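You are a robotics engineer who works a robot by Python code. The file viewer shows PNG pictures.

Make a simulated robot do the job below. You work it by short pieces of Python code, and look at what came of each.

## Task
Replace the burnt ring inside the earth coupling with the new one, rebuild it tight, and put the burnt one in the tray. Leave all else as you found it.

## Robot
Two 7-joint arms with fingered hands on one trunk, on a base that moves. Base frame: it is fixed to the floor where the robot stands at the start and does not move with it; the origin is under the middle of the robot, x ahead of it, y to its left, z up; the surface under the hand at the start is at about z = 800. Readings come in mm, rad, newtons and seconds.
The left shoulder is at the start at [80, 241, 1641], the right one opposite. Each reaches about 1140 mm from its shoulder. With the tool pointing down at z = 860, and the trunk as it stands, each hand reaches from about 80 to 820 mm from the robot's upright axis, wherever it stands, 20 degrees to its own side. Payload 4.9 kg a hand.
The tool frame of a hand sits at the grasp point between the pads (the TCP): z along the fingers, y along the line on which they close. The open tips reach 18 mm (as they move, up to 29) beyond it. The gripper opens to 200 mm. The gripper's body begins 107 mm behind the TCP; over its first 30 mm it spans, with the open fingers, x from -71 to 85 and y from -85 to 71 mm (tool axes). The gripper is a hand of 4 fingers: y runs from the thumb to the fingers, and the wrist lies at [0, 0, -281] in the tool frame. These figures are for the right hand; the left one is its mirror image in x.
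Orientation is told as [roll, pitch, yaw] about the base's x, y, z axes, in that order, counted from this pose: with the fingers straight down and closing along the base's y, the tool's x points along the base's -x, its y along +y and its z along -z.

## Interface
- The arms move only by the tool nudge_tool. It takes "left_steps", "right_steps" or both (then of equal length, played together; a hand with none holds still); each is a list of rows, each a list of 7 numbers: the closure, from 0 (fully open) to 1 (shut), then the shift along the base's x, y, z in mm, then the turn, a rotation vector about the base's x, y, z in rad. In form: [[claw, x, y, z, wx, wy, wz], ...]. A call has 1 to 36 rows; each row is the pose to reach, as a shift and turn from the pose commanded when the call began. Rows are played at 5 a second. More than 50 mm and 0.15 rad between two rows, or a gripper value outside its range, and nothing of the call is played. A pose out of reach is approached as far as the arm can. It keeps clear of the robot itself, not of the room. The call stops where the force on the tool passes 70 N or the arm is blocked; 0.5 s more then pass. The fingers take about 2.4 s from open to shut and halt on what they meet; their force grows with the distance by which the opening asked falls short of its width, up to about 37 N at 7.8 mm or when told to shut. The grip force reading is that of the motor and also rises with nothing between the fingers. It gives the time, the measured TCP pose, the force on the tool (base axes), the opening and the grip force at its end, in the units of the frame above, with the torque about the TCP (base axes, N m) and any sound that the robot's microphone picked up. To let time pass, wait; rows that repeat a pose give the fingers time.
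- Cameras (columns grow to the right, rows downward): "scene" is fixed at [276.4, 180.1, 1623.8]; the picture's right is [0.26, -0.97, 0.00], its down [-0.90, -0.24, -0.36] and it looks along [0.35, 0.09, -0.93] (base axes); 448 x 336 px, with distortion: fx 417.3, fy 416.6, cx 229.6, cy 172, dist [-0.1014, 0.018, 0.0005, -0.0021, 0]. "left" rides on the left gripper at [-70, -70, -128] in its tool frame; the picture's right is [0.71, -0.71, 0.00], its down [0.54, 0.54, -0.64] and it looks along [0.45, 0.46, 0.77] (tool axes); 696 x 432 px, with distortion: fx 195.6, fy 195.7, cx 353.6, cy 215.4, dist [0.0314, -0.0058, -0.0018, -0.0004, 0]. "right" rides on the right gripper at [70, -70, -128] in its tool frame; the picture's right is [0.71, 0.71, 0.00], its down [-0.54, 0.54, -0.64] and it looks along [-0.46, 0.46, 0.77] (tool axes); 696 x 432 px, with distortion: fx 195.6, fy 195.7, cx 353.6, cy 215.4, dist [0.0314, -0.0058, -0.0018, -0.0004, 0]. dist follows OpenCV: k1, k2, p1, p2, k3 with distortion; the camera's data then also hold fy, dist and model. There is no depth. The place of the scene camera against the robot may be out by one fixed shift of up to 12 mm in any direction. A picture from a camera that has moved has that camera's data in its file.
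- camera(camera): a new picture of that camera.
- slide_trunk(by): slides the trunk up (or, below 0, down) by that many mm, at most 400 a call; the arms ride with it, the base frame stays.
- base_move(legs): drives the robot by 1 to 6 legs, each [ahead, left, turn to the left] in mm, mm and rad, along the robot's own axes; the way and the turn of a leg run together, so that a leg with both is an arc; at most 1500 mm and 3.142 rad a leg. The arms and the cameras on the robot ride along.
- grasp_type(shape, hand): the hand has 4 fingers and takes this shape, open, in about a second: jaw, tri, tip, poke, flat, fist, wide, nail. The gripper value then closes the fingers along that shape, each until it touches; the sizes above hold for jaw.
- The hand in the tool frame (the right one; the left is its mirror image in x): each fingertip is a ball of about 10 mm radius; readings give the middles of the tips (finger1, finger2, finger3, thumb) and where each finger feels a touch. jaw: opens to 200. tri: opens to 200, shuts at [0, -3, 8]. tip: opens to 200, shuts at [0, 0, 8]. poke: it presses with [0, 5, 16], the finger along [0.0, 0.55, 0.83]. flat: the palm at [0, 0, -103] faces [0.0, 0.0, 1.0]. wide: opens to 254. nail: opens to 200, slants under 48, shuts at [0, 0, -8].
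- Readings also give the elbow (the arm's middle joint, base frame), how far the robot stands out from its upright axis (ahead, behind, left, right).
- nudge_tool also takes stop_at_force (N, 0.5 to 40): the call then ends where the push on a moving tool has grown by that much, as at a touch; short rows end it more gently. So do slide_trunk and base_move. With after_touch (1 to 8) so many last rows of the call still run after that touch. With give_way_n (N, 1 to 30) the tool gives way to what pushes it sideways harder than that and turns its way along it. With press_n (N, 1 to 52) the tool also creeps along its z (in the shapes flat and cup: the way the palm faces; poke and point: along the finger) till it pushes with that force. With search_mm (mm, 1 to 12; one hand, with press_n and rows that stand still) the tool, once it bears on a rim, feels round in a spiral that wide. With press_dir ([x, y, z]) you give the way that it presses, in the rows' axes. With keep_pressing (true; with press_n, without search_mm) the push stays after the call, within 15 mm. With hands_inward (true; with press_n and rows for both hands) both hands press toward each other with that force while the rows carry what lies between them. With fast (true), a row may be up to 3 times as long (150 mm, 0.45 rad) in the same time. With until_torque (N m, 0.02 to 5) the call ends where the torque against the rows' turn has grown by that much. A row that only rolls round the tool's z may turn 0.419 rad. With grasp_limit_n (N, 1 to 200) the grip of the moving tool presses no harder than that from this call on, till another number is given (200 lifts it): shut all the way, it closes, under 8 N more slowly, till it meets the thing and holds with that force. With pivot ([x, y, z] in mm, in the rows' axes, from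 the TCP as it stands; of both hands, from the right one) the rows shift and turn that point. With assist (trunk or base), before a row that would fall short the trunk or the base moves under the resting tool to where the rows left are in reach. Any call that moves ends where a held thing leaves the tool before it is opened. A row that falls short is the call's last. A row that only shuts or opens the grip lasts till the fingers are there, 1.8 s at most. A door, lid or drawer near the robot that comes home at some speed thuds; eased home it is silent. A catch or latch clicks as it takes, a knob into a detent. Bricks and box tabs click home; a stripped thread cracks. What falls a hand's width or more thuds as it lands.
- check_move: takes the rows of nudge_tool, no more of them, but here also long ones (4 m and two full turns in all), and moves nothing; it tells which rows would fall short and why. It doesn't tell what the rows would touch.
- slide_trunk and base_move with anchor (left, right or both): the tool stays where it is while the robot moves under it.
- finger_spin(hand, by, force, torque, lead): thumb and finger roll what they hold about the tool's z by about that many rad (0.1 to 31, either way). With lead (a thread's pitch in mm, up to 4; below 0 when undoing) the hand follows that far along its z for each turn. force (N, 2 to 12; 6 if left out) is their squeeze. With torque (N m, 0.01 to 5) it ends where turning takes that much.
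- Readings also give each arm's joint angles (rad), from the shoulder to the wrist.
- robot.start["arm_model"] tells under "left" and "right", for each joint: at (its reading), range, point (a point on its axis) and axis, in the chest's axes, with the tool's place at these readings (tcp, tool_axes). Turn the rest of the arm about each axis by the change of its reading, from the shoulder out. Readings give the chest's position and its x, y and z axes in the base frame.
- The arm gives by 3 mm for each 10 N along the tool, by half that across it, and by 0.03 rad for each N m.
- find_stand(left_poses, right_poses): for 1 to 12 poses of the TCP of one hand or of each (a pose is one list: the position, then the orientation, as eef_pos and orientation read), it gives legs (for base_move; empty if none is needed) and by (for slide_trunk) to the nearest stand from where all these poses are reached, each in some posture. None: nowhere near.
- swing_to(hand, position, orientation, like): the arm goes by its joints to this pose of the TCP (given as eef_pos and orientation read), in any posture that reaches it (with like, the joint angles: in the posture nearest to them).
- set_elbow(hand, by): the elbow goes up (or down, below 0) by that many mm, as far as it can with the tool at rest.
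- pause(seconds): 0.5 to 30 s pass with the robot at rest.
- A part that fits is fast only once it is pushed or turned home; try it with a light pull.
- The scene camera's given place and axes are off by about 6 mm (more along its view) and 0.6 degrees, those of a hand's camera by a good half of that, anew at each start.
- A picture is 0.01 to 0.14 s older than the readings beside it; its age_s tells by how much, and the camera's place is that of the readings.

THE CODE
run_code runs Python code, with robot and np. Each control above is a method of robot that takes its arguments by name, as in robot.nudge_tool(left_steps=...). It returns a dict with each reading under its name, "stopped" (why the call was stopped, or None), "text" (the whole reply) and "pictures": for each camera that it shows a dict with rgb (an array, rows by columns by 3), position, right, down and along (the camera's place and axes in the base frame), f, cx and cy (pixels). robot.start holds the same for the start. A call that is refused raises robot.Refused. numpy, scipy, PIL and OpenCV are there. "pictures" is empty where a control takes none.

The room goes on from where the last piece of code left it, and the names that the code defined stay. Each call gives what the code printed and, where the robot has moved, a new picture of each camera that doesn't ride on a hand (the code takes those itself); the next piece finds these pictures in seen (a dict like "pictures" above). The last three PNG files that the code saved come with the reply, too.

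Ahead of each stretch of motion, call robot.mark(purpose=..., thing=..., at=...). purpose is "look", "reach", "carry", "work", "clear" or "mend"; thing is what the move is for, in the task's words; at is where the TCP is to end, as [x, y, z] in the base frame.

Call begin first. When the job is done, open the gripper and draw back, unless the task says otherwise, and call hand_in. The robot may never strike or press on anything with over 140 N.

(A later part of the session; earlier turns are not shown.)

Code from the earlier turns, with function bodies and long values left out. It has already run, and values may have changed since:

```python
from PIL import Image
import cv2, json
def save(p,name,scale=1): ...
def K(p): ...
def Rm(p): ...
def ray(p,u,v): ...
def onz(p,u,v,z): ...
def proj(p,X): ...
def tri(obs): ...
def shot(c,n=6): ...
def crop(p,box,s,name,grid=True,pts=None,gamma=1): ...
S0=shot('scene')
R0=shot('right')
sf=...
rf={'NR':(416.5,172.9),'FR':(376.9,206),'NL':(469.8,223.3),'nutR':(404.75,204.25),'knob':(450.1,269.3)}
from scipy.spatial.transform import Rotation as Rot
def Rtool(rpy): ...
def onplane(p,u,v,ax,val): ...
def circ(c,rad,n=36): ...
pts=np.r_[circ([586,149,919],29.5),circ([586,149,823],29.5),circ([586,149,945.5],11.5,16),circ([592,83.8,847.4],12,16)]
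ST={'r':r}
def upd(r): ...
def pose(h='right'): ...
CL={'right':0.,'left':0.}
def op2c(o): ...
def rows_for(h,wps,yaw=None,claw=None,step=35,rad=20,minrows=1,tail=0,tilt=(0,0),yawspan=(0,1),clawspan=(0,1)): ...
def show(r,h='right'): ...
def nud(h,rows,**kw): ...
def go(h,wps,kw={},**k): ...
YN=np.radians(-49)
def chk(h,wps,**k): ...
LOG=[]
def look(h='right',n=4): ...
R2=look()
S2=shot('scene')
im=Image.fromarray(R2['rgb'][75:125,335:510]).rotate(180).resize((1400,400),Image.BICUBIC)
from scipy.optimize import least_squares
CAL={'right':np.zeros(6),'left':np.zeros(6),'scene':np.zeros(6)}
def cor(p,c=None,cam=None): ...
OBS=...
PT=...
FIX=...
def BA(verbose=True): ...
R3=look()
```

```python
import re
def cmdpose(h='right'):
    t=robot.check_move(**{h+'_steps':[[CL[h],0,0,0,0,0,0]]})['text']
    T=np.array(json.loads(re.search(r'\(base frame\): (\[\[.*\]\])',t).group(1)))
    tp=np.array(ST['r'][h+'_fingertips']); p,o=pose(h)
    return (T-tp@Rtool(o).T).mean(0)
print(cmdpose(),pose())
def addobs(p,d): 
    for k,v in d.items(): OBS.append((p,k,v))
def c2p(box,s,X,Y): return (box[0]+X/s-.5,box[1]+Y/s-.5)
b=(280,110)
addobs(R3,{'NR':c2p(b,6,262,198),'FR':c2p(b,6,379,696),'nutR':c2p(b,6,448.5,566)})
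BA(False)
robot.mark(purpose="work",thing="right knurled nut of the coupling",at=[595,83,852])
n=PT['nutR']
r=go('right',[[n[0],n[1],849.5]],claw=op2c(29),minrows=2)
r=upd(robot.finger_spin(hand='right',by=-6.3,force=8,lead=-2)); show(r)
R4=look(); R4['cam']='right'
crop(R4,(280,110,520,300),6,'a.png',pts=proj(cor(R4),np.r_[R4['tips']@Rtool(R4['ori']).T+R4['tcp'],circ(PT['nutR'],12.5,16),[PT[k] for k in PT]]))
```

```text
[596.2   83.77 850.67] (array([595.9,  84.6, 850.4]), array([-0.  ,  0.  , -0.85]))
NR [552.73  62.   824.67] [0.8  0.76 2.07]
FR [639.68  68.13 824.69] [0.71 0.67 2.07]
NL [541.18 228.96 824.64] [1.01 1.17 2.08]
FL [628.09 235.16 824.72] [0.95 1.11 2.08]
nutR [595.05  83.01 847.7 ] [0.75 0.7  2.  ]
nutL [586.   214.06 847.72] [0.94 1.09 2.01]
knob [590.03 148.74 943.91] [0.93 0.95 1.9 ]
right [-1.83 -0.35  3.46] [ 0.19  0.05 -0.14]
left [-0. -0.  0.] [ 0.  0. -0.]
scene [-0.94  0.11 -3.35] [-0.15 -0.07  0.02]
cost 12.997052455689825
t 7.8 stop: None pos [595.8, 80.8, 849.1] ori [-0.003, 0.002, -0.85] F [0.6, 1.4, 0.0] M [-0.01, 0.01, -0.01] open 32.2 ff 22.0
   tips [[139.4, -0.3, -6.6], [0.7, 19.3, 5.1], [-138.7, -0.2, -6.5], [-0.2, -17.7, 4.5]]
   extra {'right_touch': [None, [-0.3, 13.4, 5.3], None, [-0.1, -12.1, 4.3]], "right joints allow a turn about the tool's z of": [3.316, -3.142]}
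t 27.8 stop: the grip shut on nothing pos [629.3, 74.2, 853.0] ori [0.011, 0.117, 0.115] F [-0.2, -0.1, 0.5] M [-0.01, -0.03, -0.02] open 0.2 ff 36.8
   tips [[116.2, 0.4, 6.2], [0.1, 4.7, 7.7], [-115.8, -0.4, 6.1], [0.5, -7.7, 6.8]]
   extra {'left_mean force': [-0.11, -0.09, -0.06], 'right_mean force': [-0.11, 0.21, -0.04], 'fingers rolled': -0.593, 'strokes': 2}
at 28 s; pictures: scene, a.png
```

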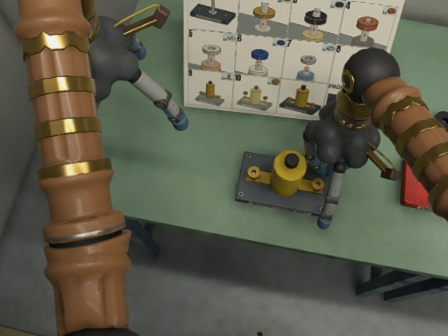

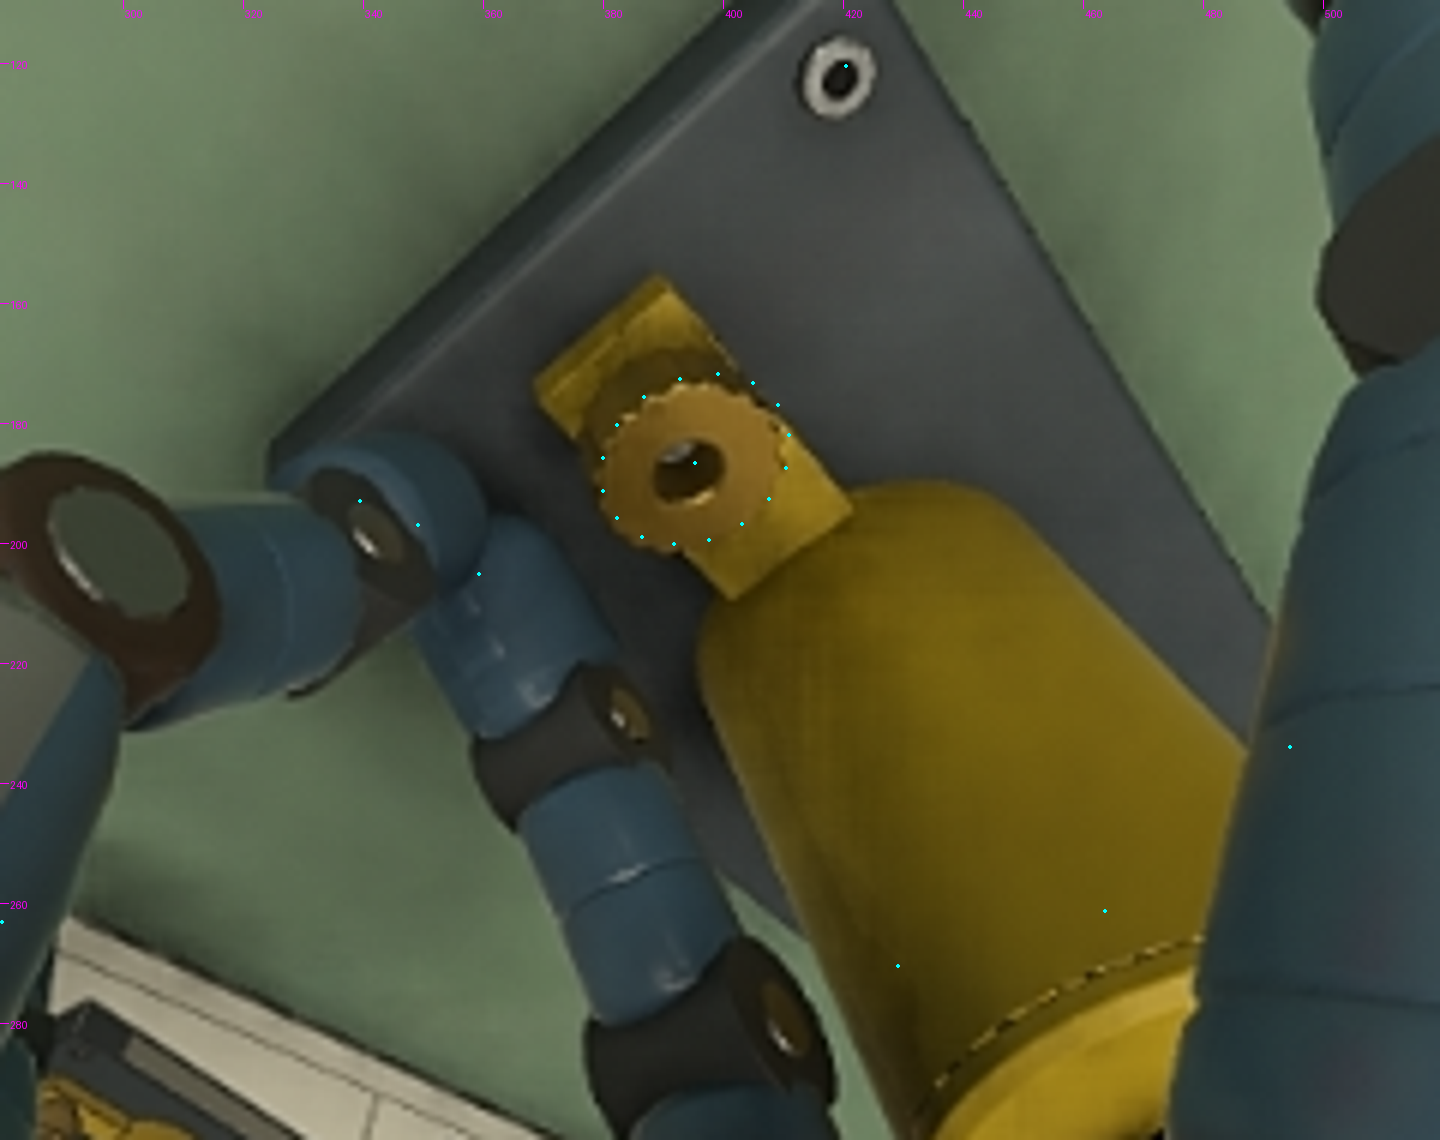

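```python
print(r['text'])
S4=shot('scene'); S4['cam']='scene'
tp=R4['tips']@Rtool(R4['ori']).T+R4['tcp']; print(tp)
crop(S4,(170,0,448,260),5,'a.png',pts=proj(cor(S4),np.r_[tp,[PT[k] for k in PT]]))
save(R4,'b.png',2)
print(cmdpose())
```

```text
t: 27.8
left_eef_pos: [554.3, 450.9, 1055.6]
left_orientation: [0.0, 0.002, 0.001]
left_contact_force: [0.7, 1.4, 0.8]
left_mean force: [-0.11, -0.09, -0.06]
left_moment: [0.02, -0.03, -0.02]
left_opening: 199.9
left_finger_force: 0.2
left_shape: jaw
left_fingertips: [[-110.5, -0.1, 8.2], [0.6, 109.8, 8.6], [110.8, 0.5, 8.5], [0.5, -109.5, 8.3]]
left_joint angles: [0.34, 0.18, 0.089, 1.812, -0.016, -1.988, 1.136]
left_elbow: [188.8, 285.9, 1210.6]
right_eef_pos: [629.3, 74.2, 853.0]
right_orientation: [0.011, 0.117, 0.115]
right_contact_force: [-0.2, -0.1, 0.5]
right_mean force: [-0.11, 0.21, -0.04]
right_moment: [-0.01, -0.03, -0.02]
right_opening: 0.2
right_finger_force: 36.8
right_shape: tip
right_fingertips: [[116.2, 0.4, 6.2], [0.1, 4.7, 7.7], [-115.8, -0.4, 6.1], [0.5, -7.7, 6.8]]
right_joint angles: [-0.367, 0.562, -0.3, 0.757, 0.227, -1.398, -1.122]
right_elbow: [330.5, -131.7, 1282.3]
trunk travel left (down, up): [-659.0, 181.0]
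robot x, y, heading: [-2.3, -1.8, 0.003]
stands out: [754.0, 300.0, 572.0, 339.0]
chest position: [6.1, 2.9, 1642.1]
chest axes: [[1.0, 0.0, -0.0039], [0.0, 1.0, -0.0016], [0.0039, 0.0016, 1.0]]
fingers rolled: -0.593
strokes: 2
stopped: the grip shut on nothing
[[513.88  61.34 860.41]
 [627.77  78.84 845.42]
 [742.88  86.98 833.42]
 [628.88  66.48 846.22]]
[628.45  75.04 853.63]
at 28 s; pictures: scene, a.png, b.png
```

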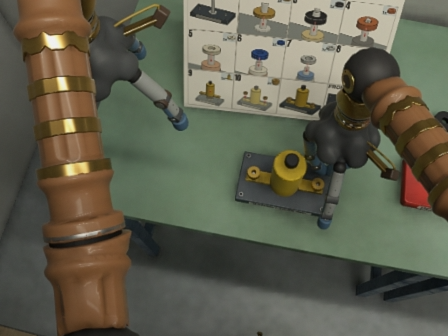

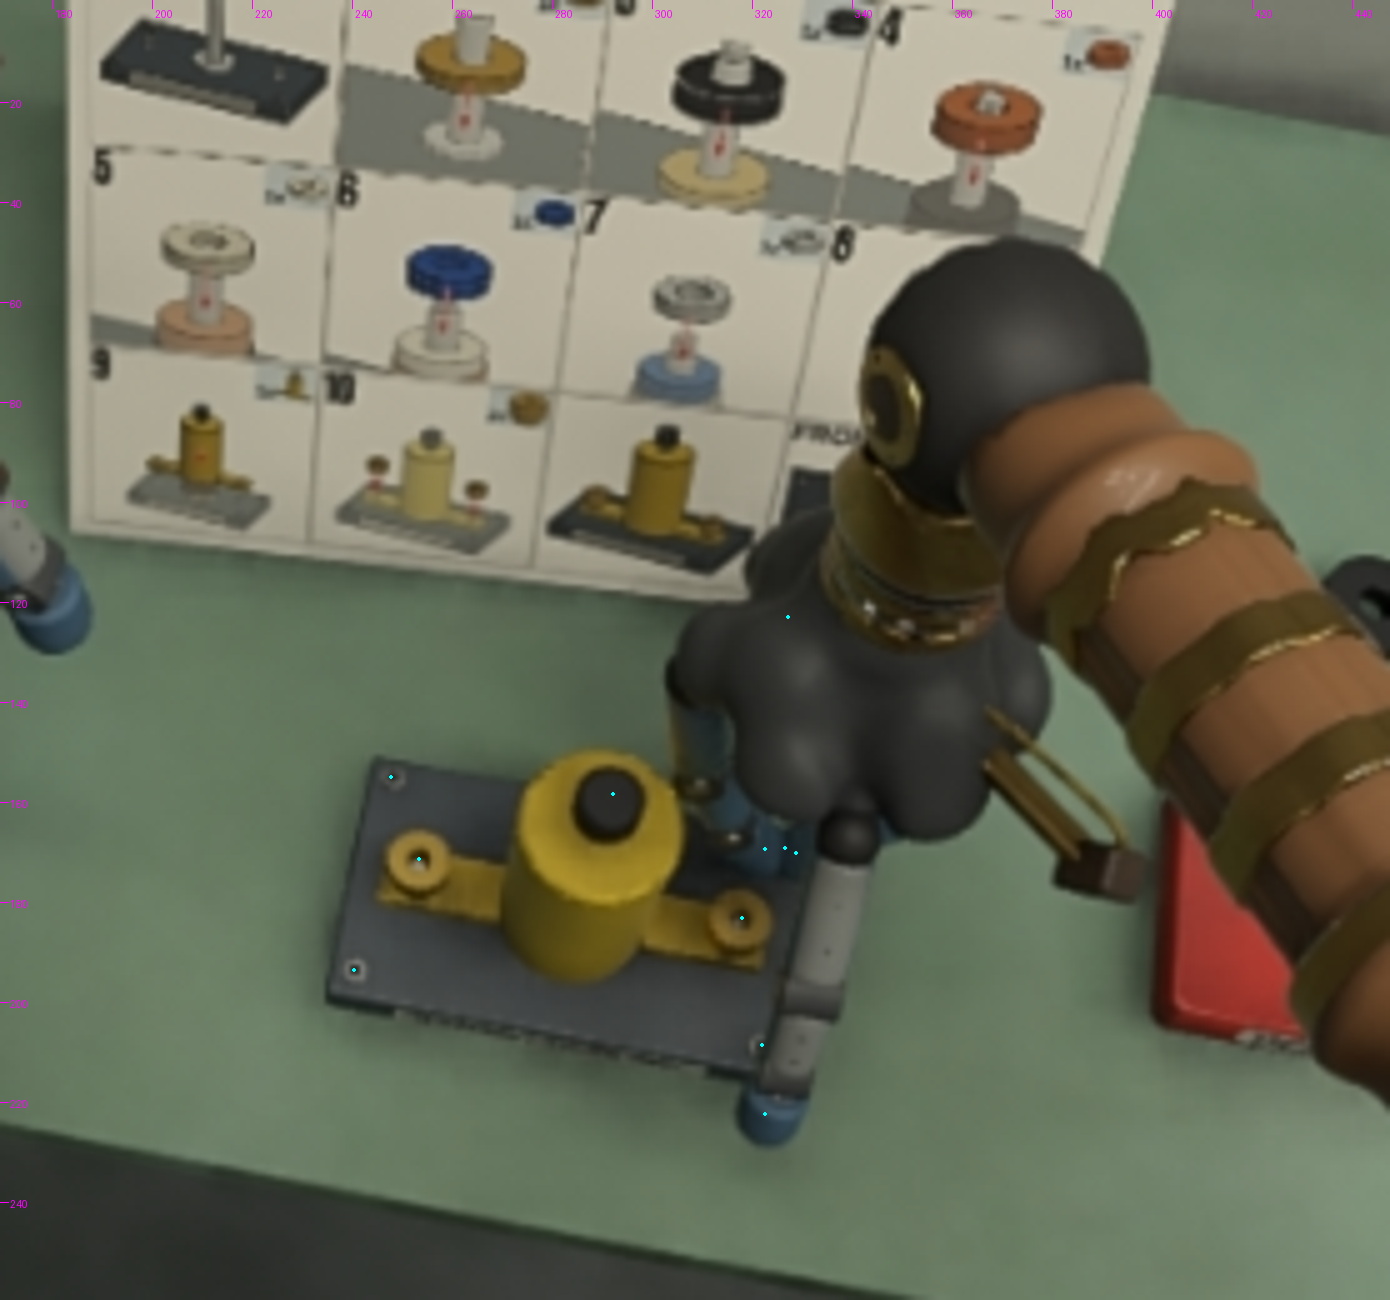

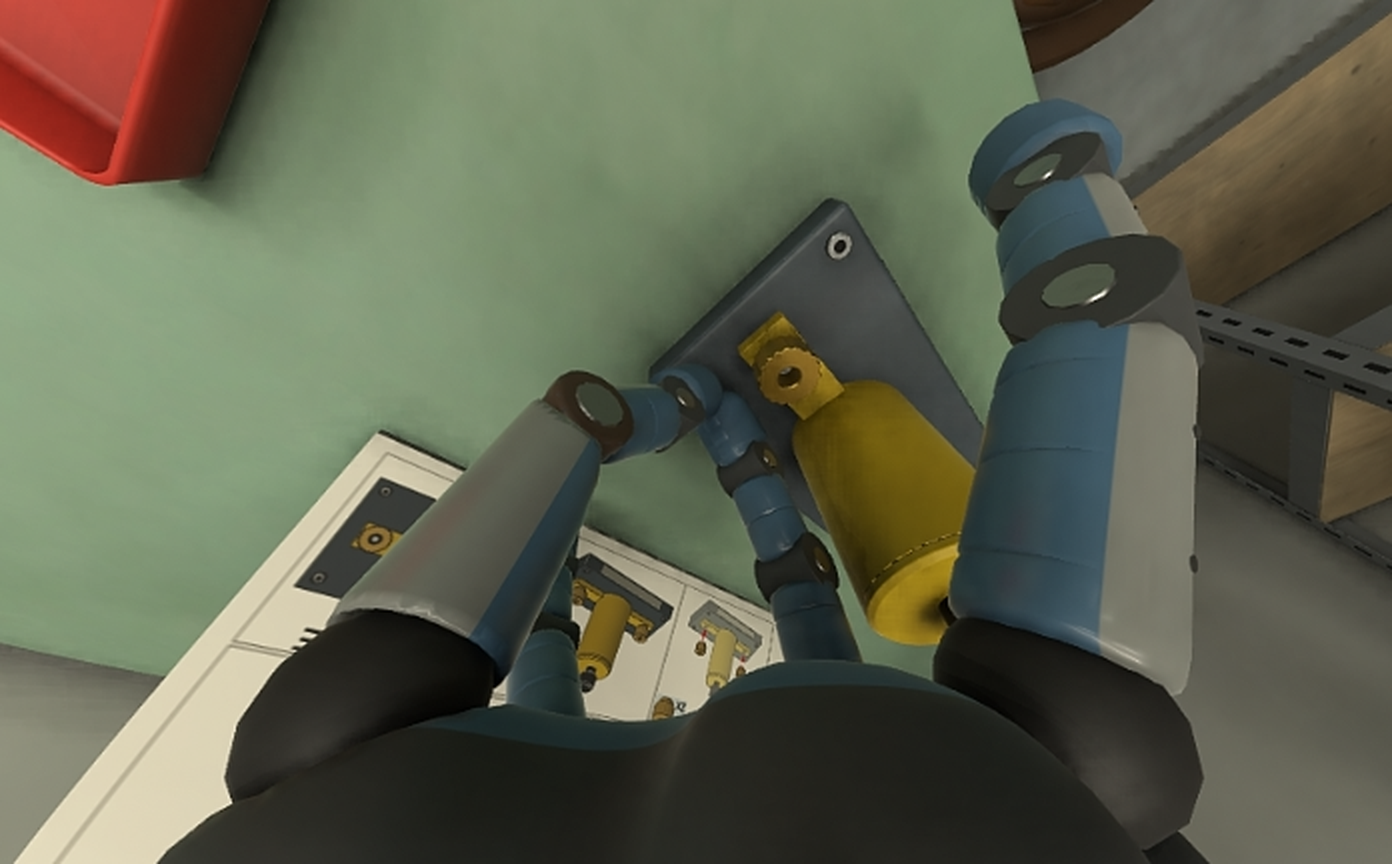

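```python
print('sheet L old/new',onz(cor(S0),181.5,108,810),onz(cor(S4),183.5,105.6,810),'R old/new',onz(cor(S0),365,142,810),onz(cor(R4),190,216,810))
print('sheet top right old',onplane(cor(S0),411,8.5,1,12))
def chain(tip):
    # planar finger (r,z): base, mid, distal, tip ; coupled flexion
    B=np.array([59.,-101]); t=np.array(tip,float); L=[59,44.5,19.5]
    d=min(np.linalg.norm(t-B),122.5)
    qs=np.linspace(0,1.3,131)
    def fk(q): 
        a=np.array([0,-q,-1.6*q]); return np.cumsum(np.c_[np.sin(a),np.cos(a)]*np.array(L)[:,None],0)
    q=qs[np.argmin([abs(np.linalg.norm(fk(q)[-1])-d) for q in qs])]
    Pn=fk(q); a=np.arctan2(*(t-B))-np.arctan2(*Pn[-1]); c,s=np.cos(a),np.sin(a)
    Pn=np.c_[c*Pn[:,0]+s*Pn[:,1],-s*Pn[:,0]+c*Pn[:,1]]
    return np.vstack([B,B+Pn])
def handpts(grip,idle):
    out=[];lab=[]
    for i,(dv,tp) in enumerate([((1,0),idle),((0,1),grip),((-1,0),idle),((0,-1),grip)]):
        C=chain(tp)
        for j in range(3):
            for t in np.linspace(0,1,9):
                q=C[j]+(C[j+1]-C[j])*t; out.append([dv[0]*q[0],dv[1]*q[0],q[1]]); lab.append(i)
    return np.array(out),np.array(lab)
def dcyl(X,c,rad,ztop):
    dr=np.linalg.norm(X[:,:2]-np.array(c[:2]),axis=1)-rad; dz=X[:,2]-ztop
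    return np.where((dr>0)&(dz>0),np.hypot(dr,dz),np.maximum(dr,dz))
def clear(pos,rpy,grip,idle):
    H,lab=handpts(grip,idle); X=H@Rtool(rpy).T+np.array(pos)
    d=np.minimum(dcyl(X,PT['knob'],30.5,919),dcyl(X,PT['knob'],12.5,944))-11.5
    return np.array([d[lab==i].min() for i in range(4)])
print(chain((22,8)),chain((146,-13)),chain((116,6)))
print('now',clear(*pose(),(9,8),(116,6)))
for yd in range(-66,-30,3):
    print(yd,clear([595,83,850],[0,0,np.radians(yd)],(23,8),(146,-13)),clear([595,83,850],[0,0,np.radians(yd)],(21,6),(125,3)))
H,_=handpts((28.7,8),(146,-14))
crop(R3,(130,0,696,360),2,'a.png',pts=proj(cor(R3),H@Rtool(R3['ori']).T+R3['tcp']))
H,_=handpts((9,8),(116,6))
crop(R4,(130,0,696,360),2,'b.png',pts=proj(cor(R4),H@Rtool(R4['ori']).T+R4['tcp']))
```

```text
sheet L old/new [707.99 407.97 810.  ] [715.1 405.5 810. ] R old/new [732.46  -5.46 810.  ] [772.73  -3.32 810.  ]
sheet top right old [ 854.72   12.   1087.72]
[[  59.   -101.  ]
 [  60.63  -42.02]
 [  37.29   -4.14]
 [  22.01    7.98]] [[  59.   -101.  ]
 [ 103.94  -62.77]
 [ 133.47  -29.48]
 [ 145.15  -13.86]] [[  59.   -101.  ]
 [  94.96  -54.23]
 [ 111.69  -12.99]
 [ 116.01    6.02]]
now [49.    5.23 90.27 50.31]
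-66 [-3.45 20.08 86.47 34.79] [-9.48 20.08 86.47 33.6 ]
-63 [-1.39 18.83 85.9  35.74] [-8.05 18.83 85.9  34.49]
-60 [ 0.81 17.42 85.26 36.67] [-5.36 17.42 85.26 35.35]
-57 [ 3.47 15.85 84.54 37.56] [-2.18 15.84 84.54 36.17]
-54 [ 6.4  14.1  83.74 38.42] [ 1.15 14.1  83.74 36.97]
-51 [ 8.94 12.22 82.86 39.24] [ 4.34 12.22 82.86 37.73]
-48 [11.72 10.18 81.91 40.03] [ 7.32 10.18 81.91 38.46]
-45 [14.66  8.01 80.88 40.77] [10.43  8.   80.88 39.16]
-42 [17.53  5.7  79.78 41.48] [13.6   5.68 79.78 39.81]
-39 [20.27  3.24 78.61 42.15] [16.79  3.25 78.61 40.43]
-36 [23.09  0.66 77.37 42.77] [19.91  0.67 77.37 41.02]
-33 [25.96 -2.03 76.06 43.36] [22.83 -2.03 76.06 41.56]
at 28 s; pictures: a.png, b.png
```

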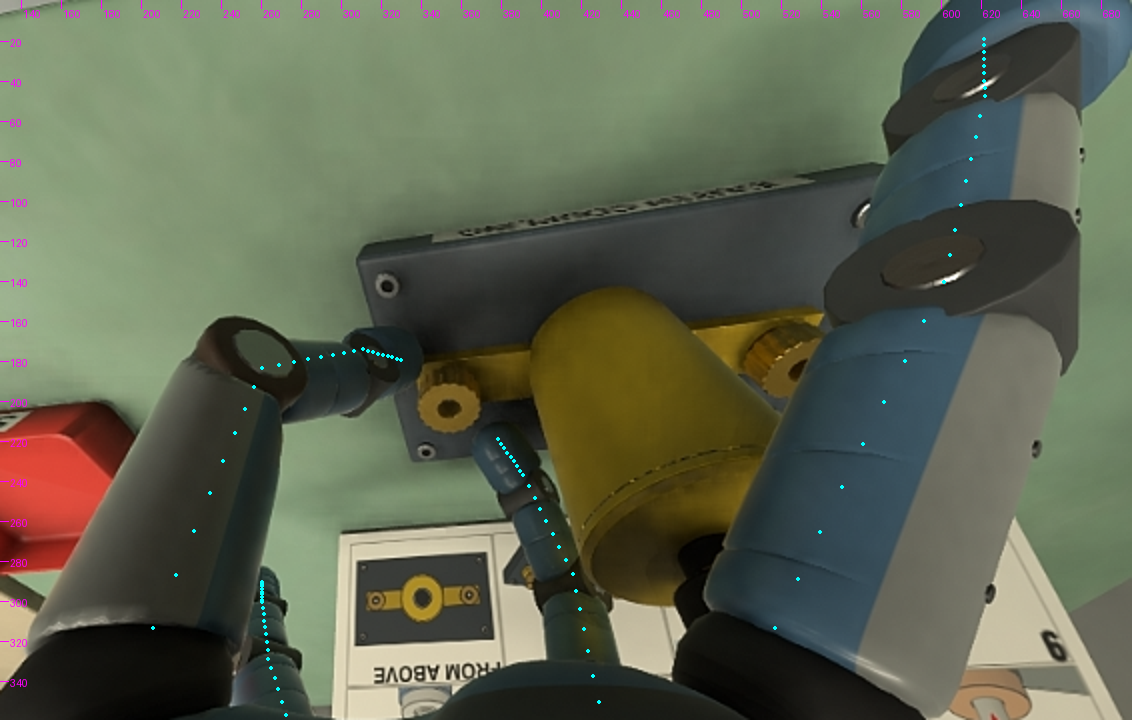

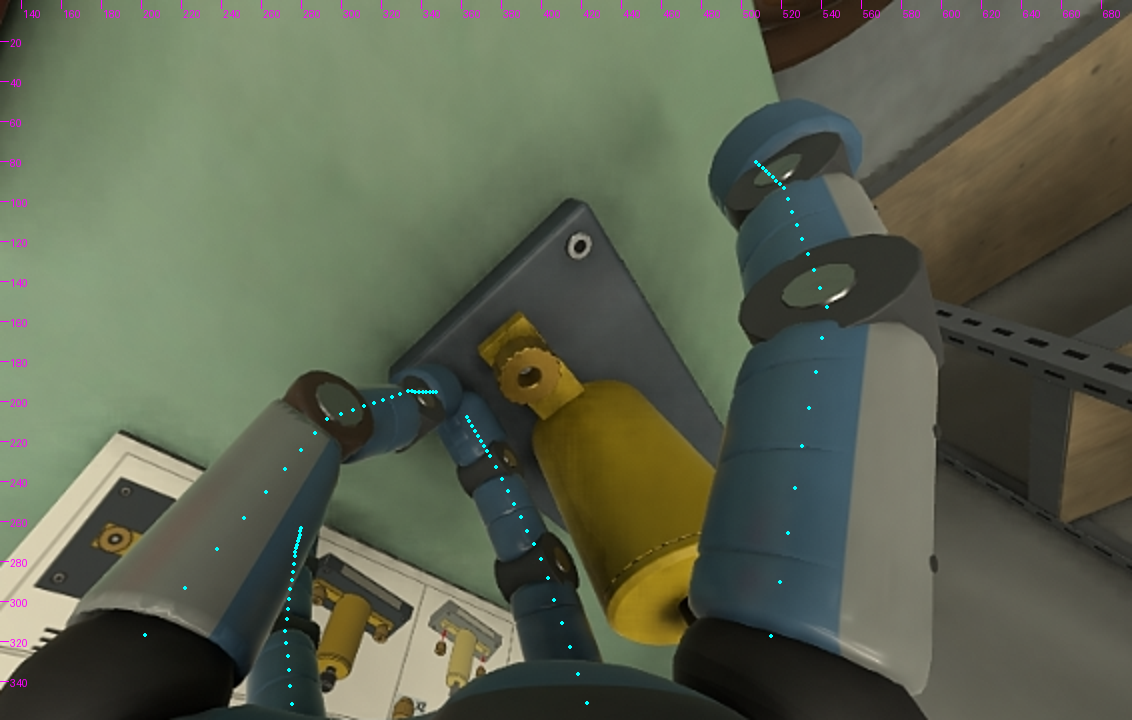

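```python
b=(280,110)
addobs(R4,{'NR':c2p(b,6,839,79),'nutR':c2p(b,6,689,472)})
CL['right']=1.0
def simrows(rows,grip=(28,8),idle=(140,-8)):
    p,o=pose(); out=[]
    for w in rows:
        rp=(Rot.from_rotvec(w[4:])*Rot.from_euler('xyz',o)).as_euler('xyz')
        out.append(clear(p+np.array(w[1:4]),rp,grip,idle).min())
    return np.array(out)
BA()
n=PT['nutR']
rows=rows_for('right',[[626,68,885],[n[0],n[1]-3,888],[n[0],n[1],872]],yaw=np.radians(-52),claw=op2c(42),step=10,rad=15,yawspan=(0.05,.7),clawspan=(.3,1))
print(len(rows),simrows(rows))
```

```text
NR [552.14  63.22 823.3 ] [0.53 0.52 1.83]
FR [639.57  69.18 823.35] [0.43 0.46 1.84]
NL [540.87 230.96 823.28] [0.79 0.76 1.85]
FL [628.27 236.99 823.37] [0.67 0.74 1.85]
nutR [594.74  84.23 846.42] [0.39 0.41 1.78]
nutL [585.87 215.92 846.45] [0.7 0.7 1.8]
knob [589.71 150.36 943.11] [0.73 0.62 1.8 ]
right [-0.26 -1.79  2.91] [ 0.34  0.18 -0.23]
left [0. 0. 0.] [-0. -0. -0.]
scene [-0.76 -1.02 -6.7 ] [-0.06  0.08 -0.05]
cost 15.513983576929391
[('scene', 'FL', array([-0.3,  0.1])), ('scene', 'FR', array([0.2, 0.1])), ('scene', 'NL', array([-0.3,  0.1])), ('scene', 'NR', array([0.2, 0.2])), ('scene', 'nutL', array([ 0. , -0.2])), ('scene', 'nutR', array([ 0.2, -0.4])), ('scene', 'knob', array([-0.1, -0.2])), ('right', 'NR', array([-0.3,  0.2])), ('right', 'FR', array([0.1, 0.2])), ('right', 'NL', array([0.2, 0.5])), ('right', 'nutR', array([0. , 0.2])), ('right', 'knob', array([-0.9,  0.6])), ('right', 'NR', array([-0.1, -0.4])), ('right', 'FR', array([ 0.1, -0.3])), ('right', 'NL', array([-0. , -0.1])), ('right', 'FL', array([-0.4,  0.1])), ('right', 'nutR', array([-0. , -0.4])), ('right', 'nutL', array([-0. , -0.2])), ('right', 'knob', array([-0.3,  0. ])), ('right', 'NR', array([0.1, 0.6])), ('right', 'FR', array([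 0.3, -0. ])), ('right', 'nutR', array([0. , 0.1])), ('right', 'NR', array([ 0.1, -0.2])), ('right', 'nutR', array([ 0.1, -0.1])), ('scene', 'fix', array([-0.9, -0.3])), ('scene', 'fix', array([1.8, 1.1])), ('scene', 'fix', array([-1.1,  0.2]))]
15 [-3.49  0.05  5.52 11.84 18.08 22.64 24.66 24.89 21.57 19.42 18.54 15.24 14.2  13.65 13.22]
at 28 s; pictures: none, as the robot has not moved
```

```python
def base_cmd(h='right'):
    return cmdpose(h)
_pose=pose
USECMD=[True]
def rows_abs(h,wps,**k):
    # rows relative to the commanded pose
    c=cmdpose(h); p,o=pose(h); d=p-c
    return rows_for(h,[np.array(w,float)+d for w in wps],**k)
def go(h,wps,kw={},**k): return nud(h,rows_abs(h,wps,**k),**kw)
robot.mark(purpose="mend",thing="right knurled nut of the coupling",at=[595,84,849])
YS=np.radians(-53)
r=go('right',[[628,68,885],[n[0],n[1]-3,888],[n[0],n[1],875],[n[0],n[1],849]],yaw=YS,claw=op2c(40),step=12,rad=15,yawspan=(0.05,.55),clawspan=(.2,.7),kw=dict(stop_at_force=8))
print(cmdpose())
def view(p,name='a.png',box=(290,120,430,270),s=8,extra=None):
    X=np.r_[p['tips']@Rtool(p['ori']).T+p['tcp'],[PT[k] for k in PT]]
    if extra is not None: X=np.r_[X,extra]
    crop(p,box,s,name,pts=proj(cor(p),X))
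def look(h='right',n=4):
    p=shot(h,n); p['tcp'],p['ori']=pose(h); p['tips']=np.array(ST['r'][h+'_fingertips']); p['cam']=h; LOG.append(p); return p
R5=look(); view(R5,extra=circ(PT['nutR'],12.6,16))
```

```text
t 32.4 stop: None pos [595.5, 83.3, 848.7] ori [0.001, -0.002, -0.926] F [-0.8, -0.2, -0.3] M [0.01, -0.05, 0.04] open 41.5 ff 0.2
   tips [[145.8, 0.1, -13.1], [-0.3, 30.1, 7.6], [-146.2, 0.3, -13.3], [-0.1, -29.0, 7.8]]
   extra {"right joints allow a turn about the tool's z of": [3.142, -3.142]}
[594.09  83.93 848.75]
at 32 s; pictures: scene, a.png
```

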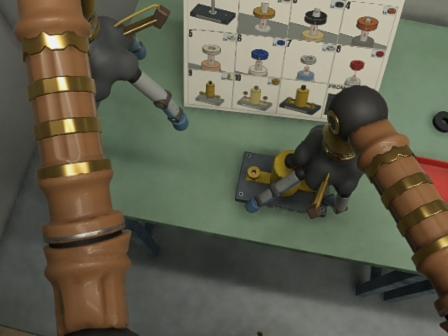

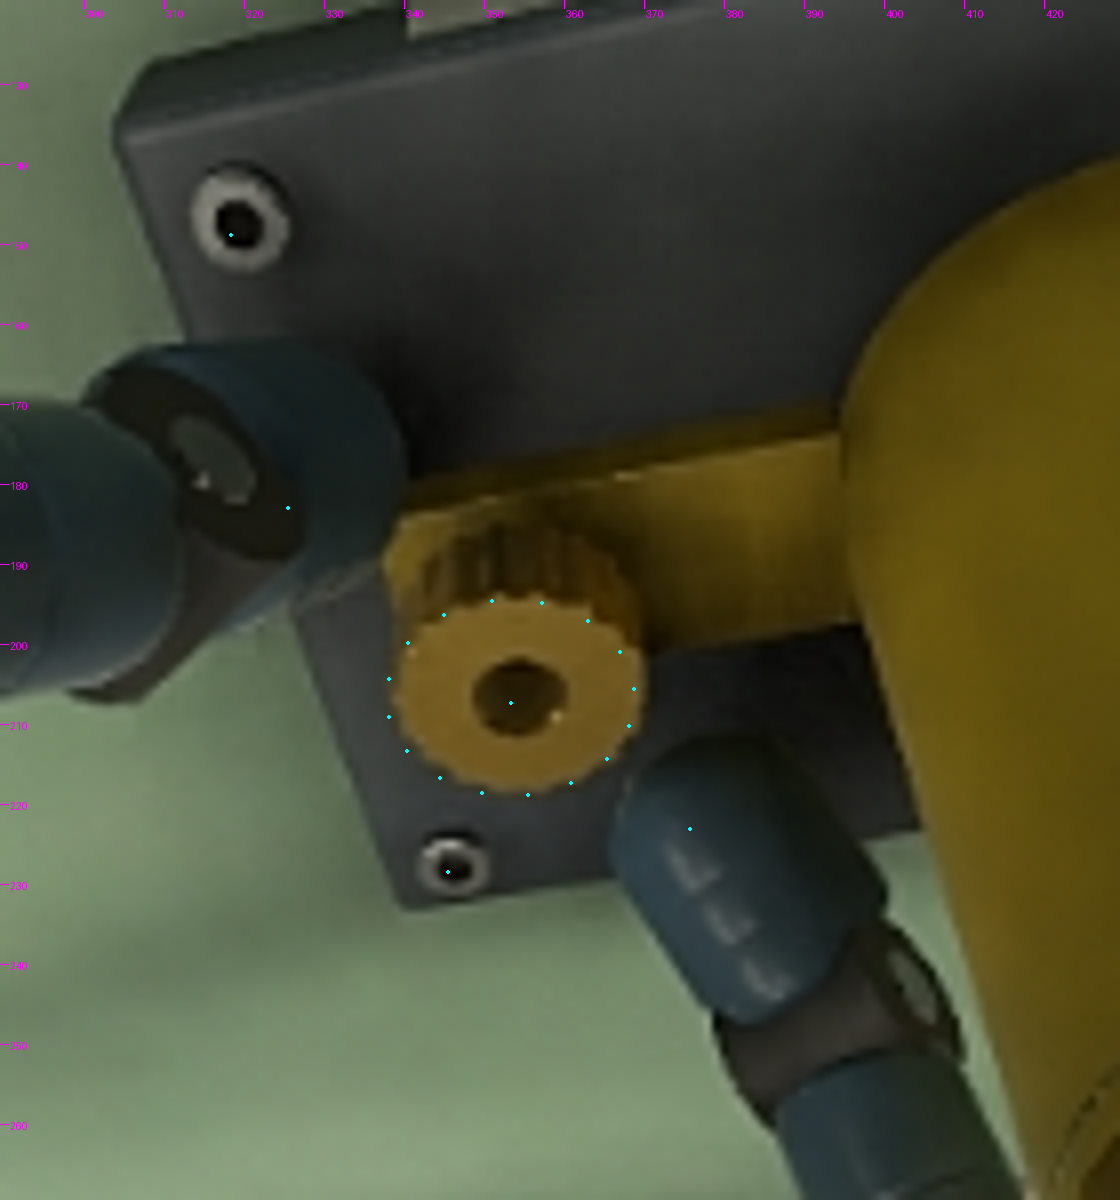

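```python
robot.mark(purpose="work",thing="right knurled nut of the coupling",at=[595,84,849])
r=nud('right',[[1.0,0,0,0,0,0,0]],grasp_limit_n=18)
R6=look(); view(R6,'a.png',extra=circ(PT['nutR'],12.6,16))
r=nud('right',[[1.0,0,0,0,0,0,a] for a in np.linspace(0,0.22,5)[1:]],until_torque=0.5)
R7=look(); view(R7,'b.png',extra=circ(PT['nutR'],12.6,16))
```

```text
t 34.1 stop: None pos [595.4, 83.0, 848.4] ori [0.0, -0.002, -0.926] F [0.6, -2.1, 0.0] M [-0.03, -0.01, -0.01] open 22.4 ff 10.5
   tips [[134.7, 0.5, -4.3], [0.0, 19.3, 7.4], [-132.2, -0.5, -2.2], [0.1, -20.0, 7.8]]
   extra {'left_mean force': [0.2, -0.08, -0.16], 'right_mean force': [0.06, -0.31, 0.25], 'right_touch': [None, [0.9, 12.5, 6.8], None, [2.2, -13.1, 6.9]], "right joints allow a turn about the tool's z of": [3.142, -3.142]}
t 35.4 stop: None pos [595.2, 83.7, 847.7] ori [0.003, -0.001, -0.712] F [1.9, -2.9, -0.3] M [-0.02, -0.02, -0.02] open 22.4 ff 16.0
   tips [[115.1, -0.3, 6.7], [-1.4, 20.0, 6.8], [-124.1, -0.5, 4.5], [-0.7, -20.0, 7.8]]
   extra {'right_touch': [None, [1.3, 12.8, 6.9], None, [1.9, -12.7, 7.2]], "right joints allow a turn about the tool's z of": [3.491, -2.967]}
at 35 s; pictures: scene, a.png, b.png
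```

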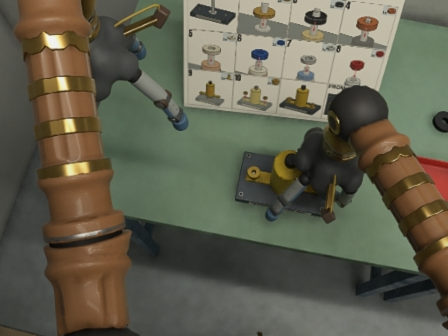

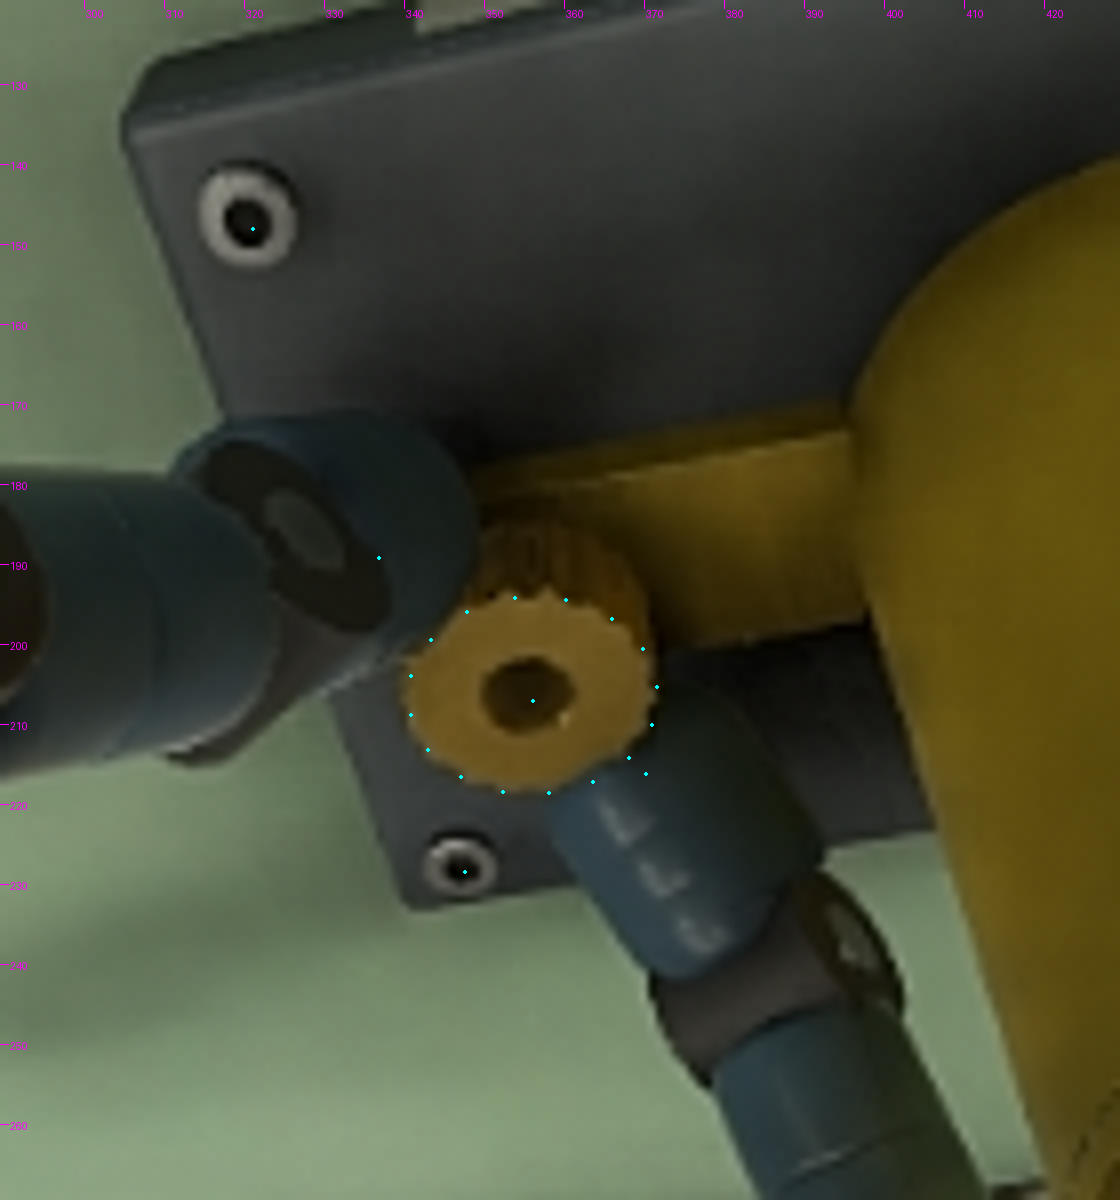

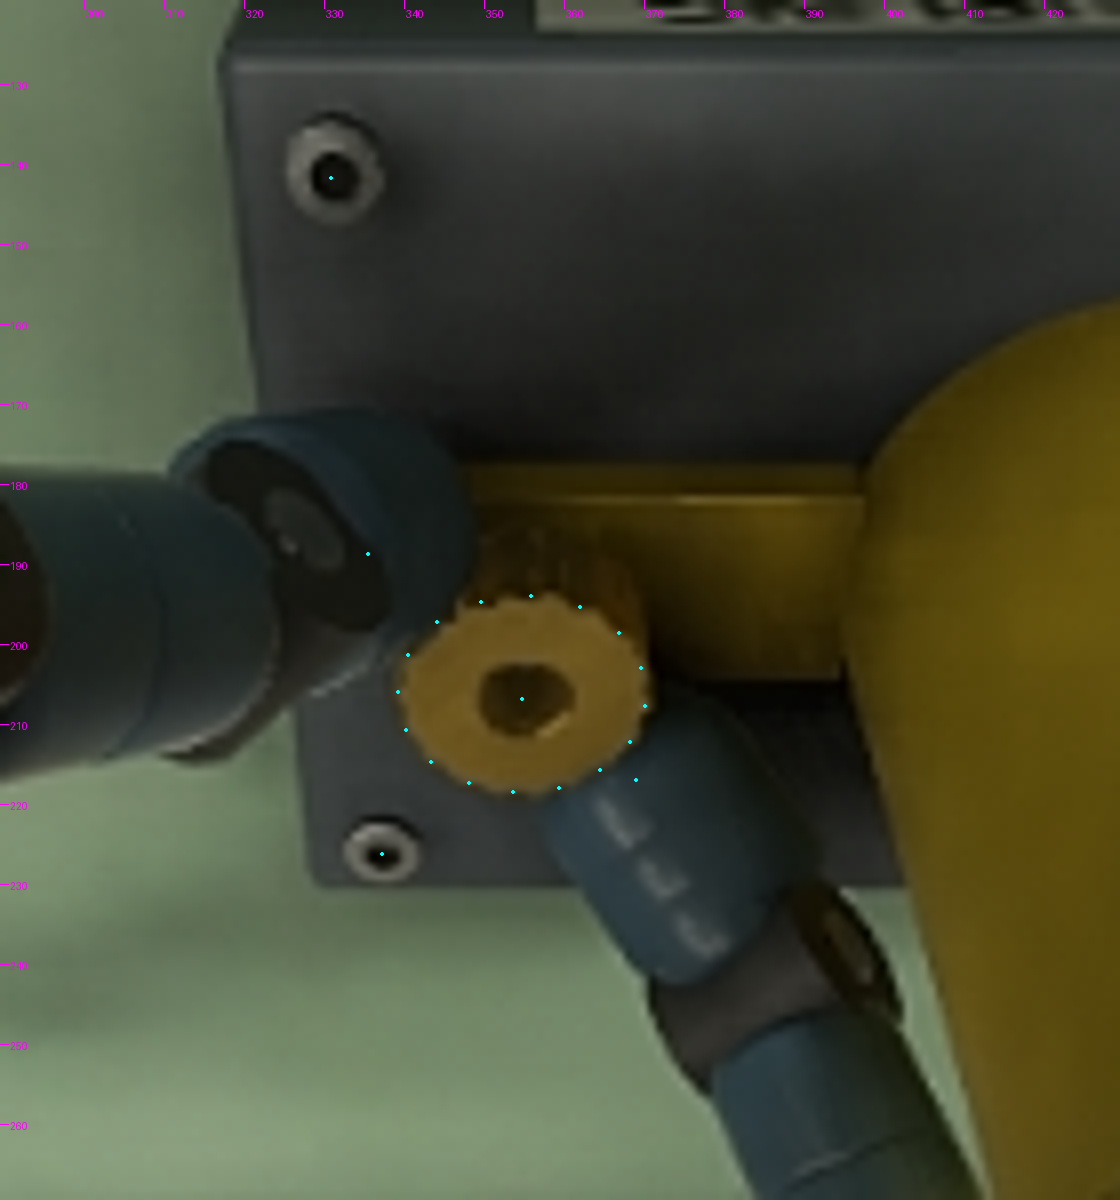

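```python
def uv(yaw): return np.array([-np.sin(yaw),np.cos(yaw),0]),np.array([-np.cos(yaw),-np.sin(yaw),0])
n=PT['nutR']
for yd in [-57,-55,-53,-51,-49]:
    y=np.radians(yd);u,v=uv(y)
    print(yd,[ (dv,du,clear(np.array([n[0],n[1],848])+dv*v+du*u,[0,0,y],(24,8),(146,-13))[:2].round(1).tolist()) for dv,du in [(8,6),(8,-6),(5,5),(0,5),(-10,6)]])
def blob(p,uv0,rad,dark=True):
    g=p['rgb'].astype(float).mean(2); u0,v0=uv0
    for it in range(4):
        xs=np.arange(int(u0-rad-2),int(u0+rad+3));ys=np.arange(int(v0-rad-2),int(v0+rad+3))
        XX,YY=np.meshgrid(xs,ys); a=g[YY,XX]; d=np.hypot(XX-u0,YY-v0); m=np.clip(rad+.5-d,0,1)
        lo=np.percentile(a[d<rad*.5],30); hi=np.percentile(a[(d>rad*.75)&(d<rad+.5)],50)
        w=np.clip((hi-(hi-lo)*.25-a)/((hi-lo)*.5+1e-6),0,1)*m
        u0,v0=(w*XX).sum()/w.sum(),(w*YY).sum()/w.sum()
    return np.array([u0,v0])
def feat(p,k,rmm):
    q=cor(p); X=PT[k]; uv0=proj(q,X)[0]; rad=rmm*p['f']/((X-q['position'])@q['along'])
    return blob(p,uv0,rad),uv0
for p in [R2,R3,R5,R6,R7]:
    print([ (k,(lambda a:(a[0].round(2).tolist(),(a[0]-a[1]).round(2).tolist()))(feat(p,k,rm))) for k,rm in [('NR',3.6),('FR',3.6),('nutR',7)]])
```

```text
-57 [(8, 6, [3.3, 8.2]), (8, -6, [10.0, 8.2]), (5, 5, [2.3, 11.2]), (0, 5, [-0.7, 16.2]), (-10, 6, [-6.3, 26.2])]
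-55 [(8, 6, [4.9, 7.1]), (8, -6, [12.0, 7.1]), (5, 5, [3.7, 10.1]), (0, 5, [1.2, 15.1]), (-10, 6, [-4.3, 25.1])]
-53 [(8, 6, [6.6, 5.8]), (8, -6, [13.7, 5.8]), (5, 5, [5.4, 8.9]), (0, 5, [3.0, 13.9]), (-10, 6, [-2.9, 23.8])]
-51 [(8, 6, [8.4, 4.6]), (8, -6, [15.6, 4.6]), (5, 5, [7.2, 7.6]), (0, 5, [4.6, 12.6]), (-10, 6, [-1.1, 22.6])]
-49 [(8, 6, [10.2, 3.2]), (8, -6, [17.5, 3.2]), (5, 5, [9.1, 6.2]), (0, 5, [6.4, 11.2]), (-10, 6, [0.8, 21.2])]
[('NR', ([329.94, 132.28], [0.07, 0.42])), ('FR', ([345.6, 205.11], [-0.07, 0.71])), ('nutR', ([354.95, 182.6], [-0.22, 0.67]))]
[('NR', ([323.22, 142.7], [-0.08, -0.39])), ('FR', ([342.64, 226.01], [-0.32, 0.53])), ('nutR', ([354.02, 203.91], [-0.24, -0.05]))]
[('NR', ([319.45, 147.69], [1.05, -1.13])), ('FR', ([346.38, 228.47], [0.92, -0.04])), ('nutR', ([354.35, 206.65], [1.01, -0.7]))]
[('NR', ([320.56, 147.42], [-0.53, -0.68])), ('FR', ([347.24, 228.41], [-0.4, -0.08])), ('nutR', ([355.34, 206.33], [-0.8, -0.78]))]
[('NR', ([331.45, 141.77], [0.6, -0.01])), ('FR', ([337.43, 226.86], [0.22, 0.59])), ('nutR', ([354.92, 206.77], [0.2, -0.14]))]
at 35 s; pictures: none, as the robot has not moved
```

```python
YR=np.radians(-50)
c=cmdpose(); print(c)
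dy=YR-pose()[1][2]
o=op2c(28)
rows=[[o,0,0,0,0,0,0]]+[[o,*((np.array([n[0],n[1],848.])-c)*f),0,0,dy*f] for f in (.5,1)]
r=nud('right',rows)
u,v=uv(YR)
print(cmdpose())
r=nud('right',[[o,*(u*d),0,0,0] for d in np.arange(1,7.1,1)]+[[o,*(u*7),0,0,0]]*0,stop_at_force=4)
print(cmdpose(),(pose()[0]-n)@u,(cmdpose()-n)@u,np.array(r['right_contact_force'])@u)
R8=look(); view(R8,'a.png',extra=circ(PT['nutR'],12.6,16))
```

```text
[594.26  84.2  849.2 ]
t 36.9 stop: None pos [594.6, 83.7, 847.5] ori [-0.004, -0.003, -0.869] F [0.5, -0.1, 1.2] M [0.01, 0.0, 0.0] open 27.7 ff 0.1
   tips [[140.6, -0.7, -9.1], [0.1, 23.7, 8.0], [-137.2, 0.2, -5.0], [-0.4, -23.7, 7.7]]
   extra {"right joints allow a turn about the tool's z of": [3.316, -3.142]}
[594.85  83.74 847.9 ]
t 39.1 stop: stopped in row 7 (right hand): the force on the tool changed by as much as was asked; the commanded pose now lies on the row's line, as far along as the tool got pos [599.3, 86.5, 847.7] ori [-0.005, -0.001, -0.867] F [-4.1, -3.0, 1.0] M [-0.03, 0.0, -0.03] open 28.0 ff 0.0
   tips [[143.6, 0.2, -11.2], [0.1, 23.7, 8.0], [-146.2, -0.4, -12.4], [-0.1, -24.6, 8.9]]
   extra {'right_touch': [None, None, None, [0.6, -17.8, 8.7]], "right joints allow a turn about the tool's z of": [3.316, -3.142], 'stopped in row 7 (right hand)': "the force on the tool changed by as much as was asked; the commanded pose now lies on the row's line, as far along as the tool got"}
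[598.78  87.42 848.07] 4.952880077917238 5.146708477642899 -5.069145045847428
at 39 s; pictures: scene, a.png
```

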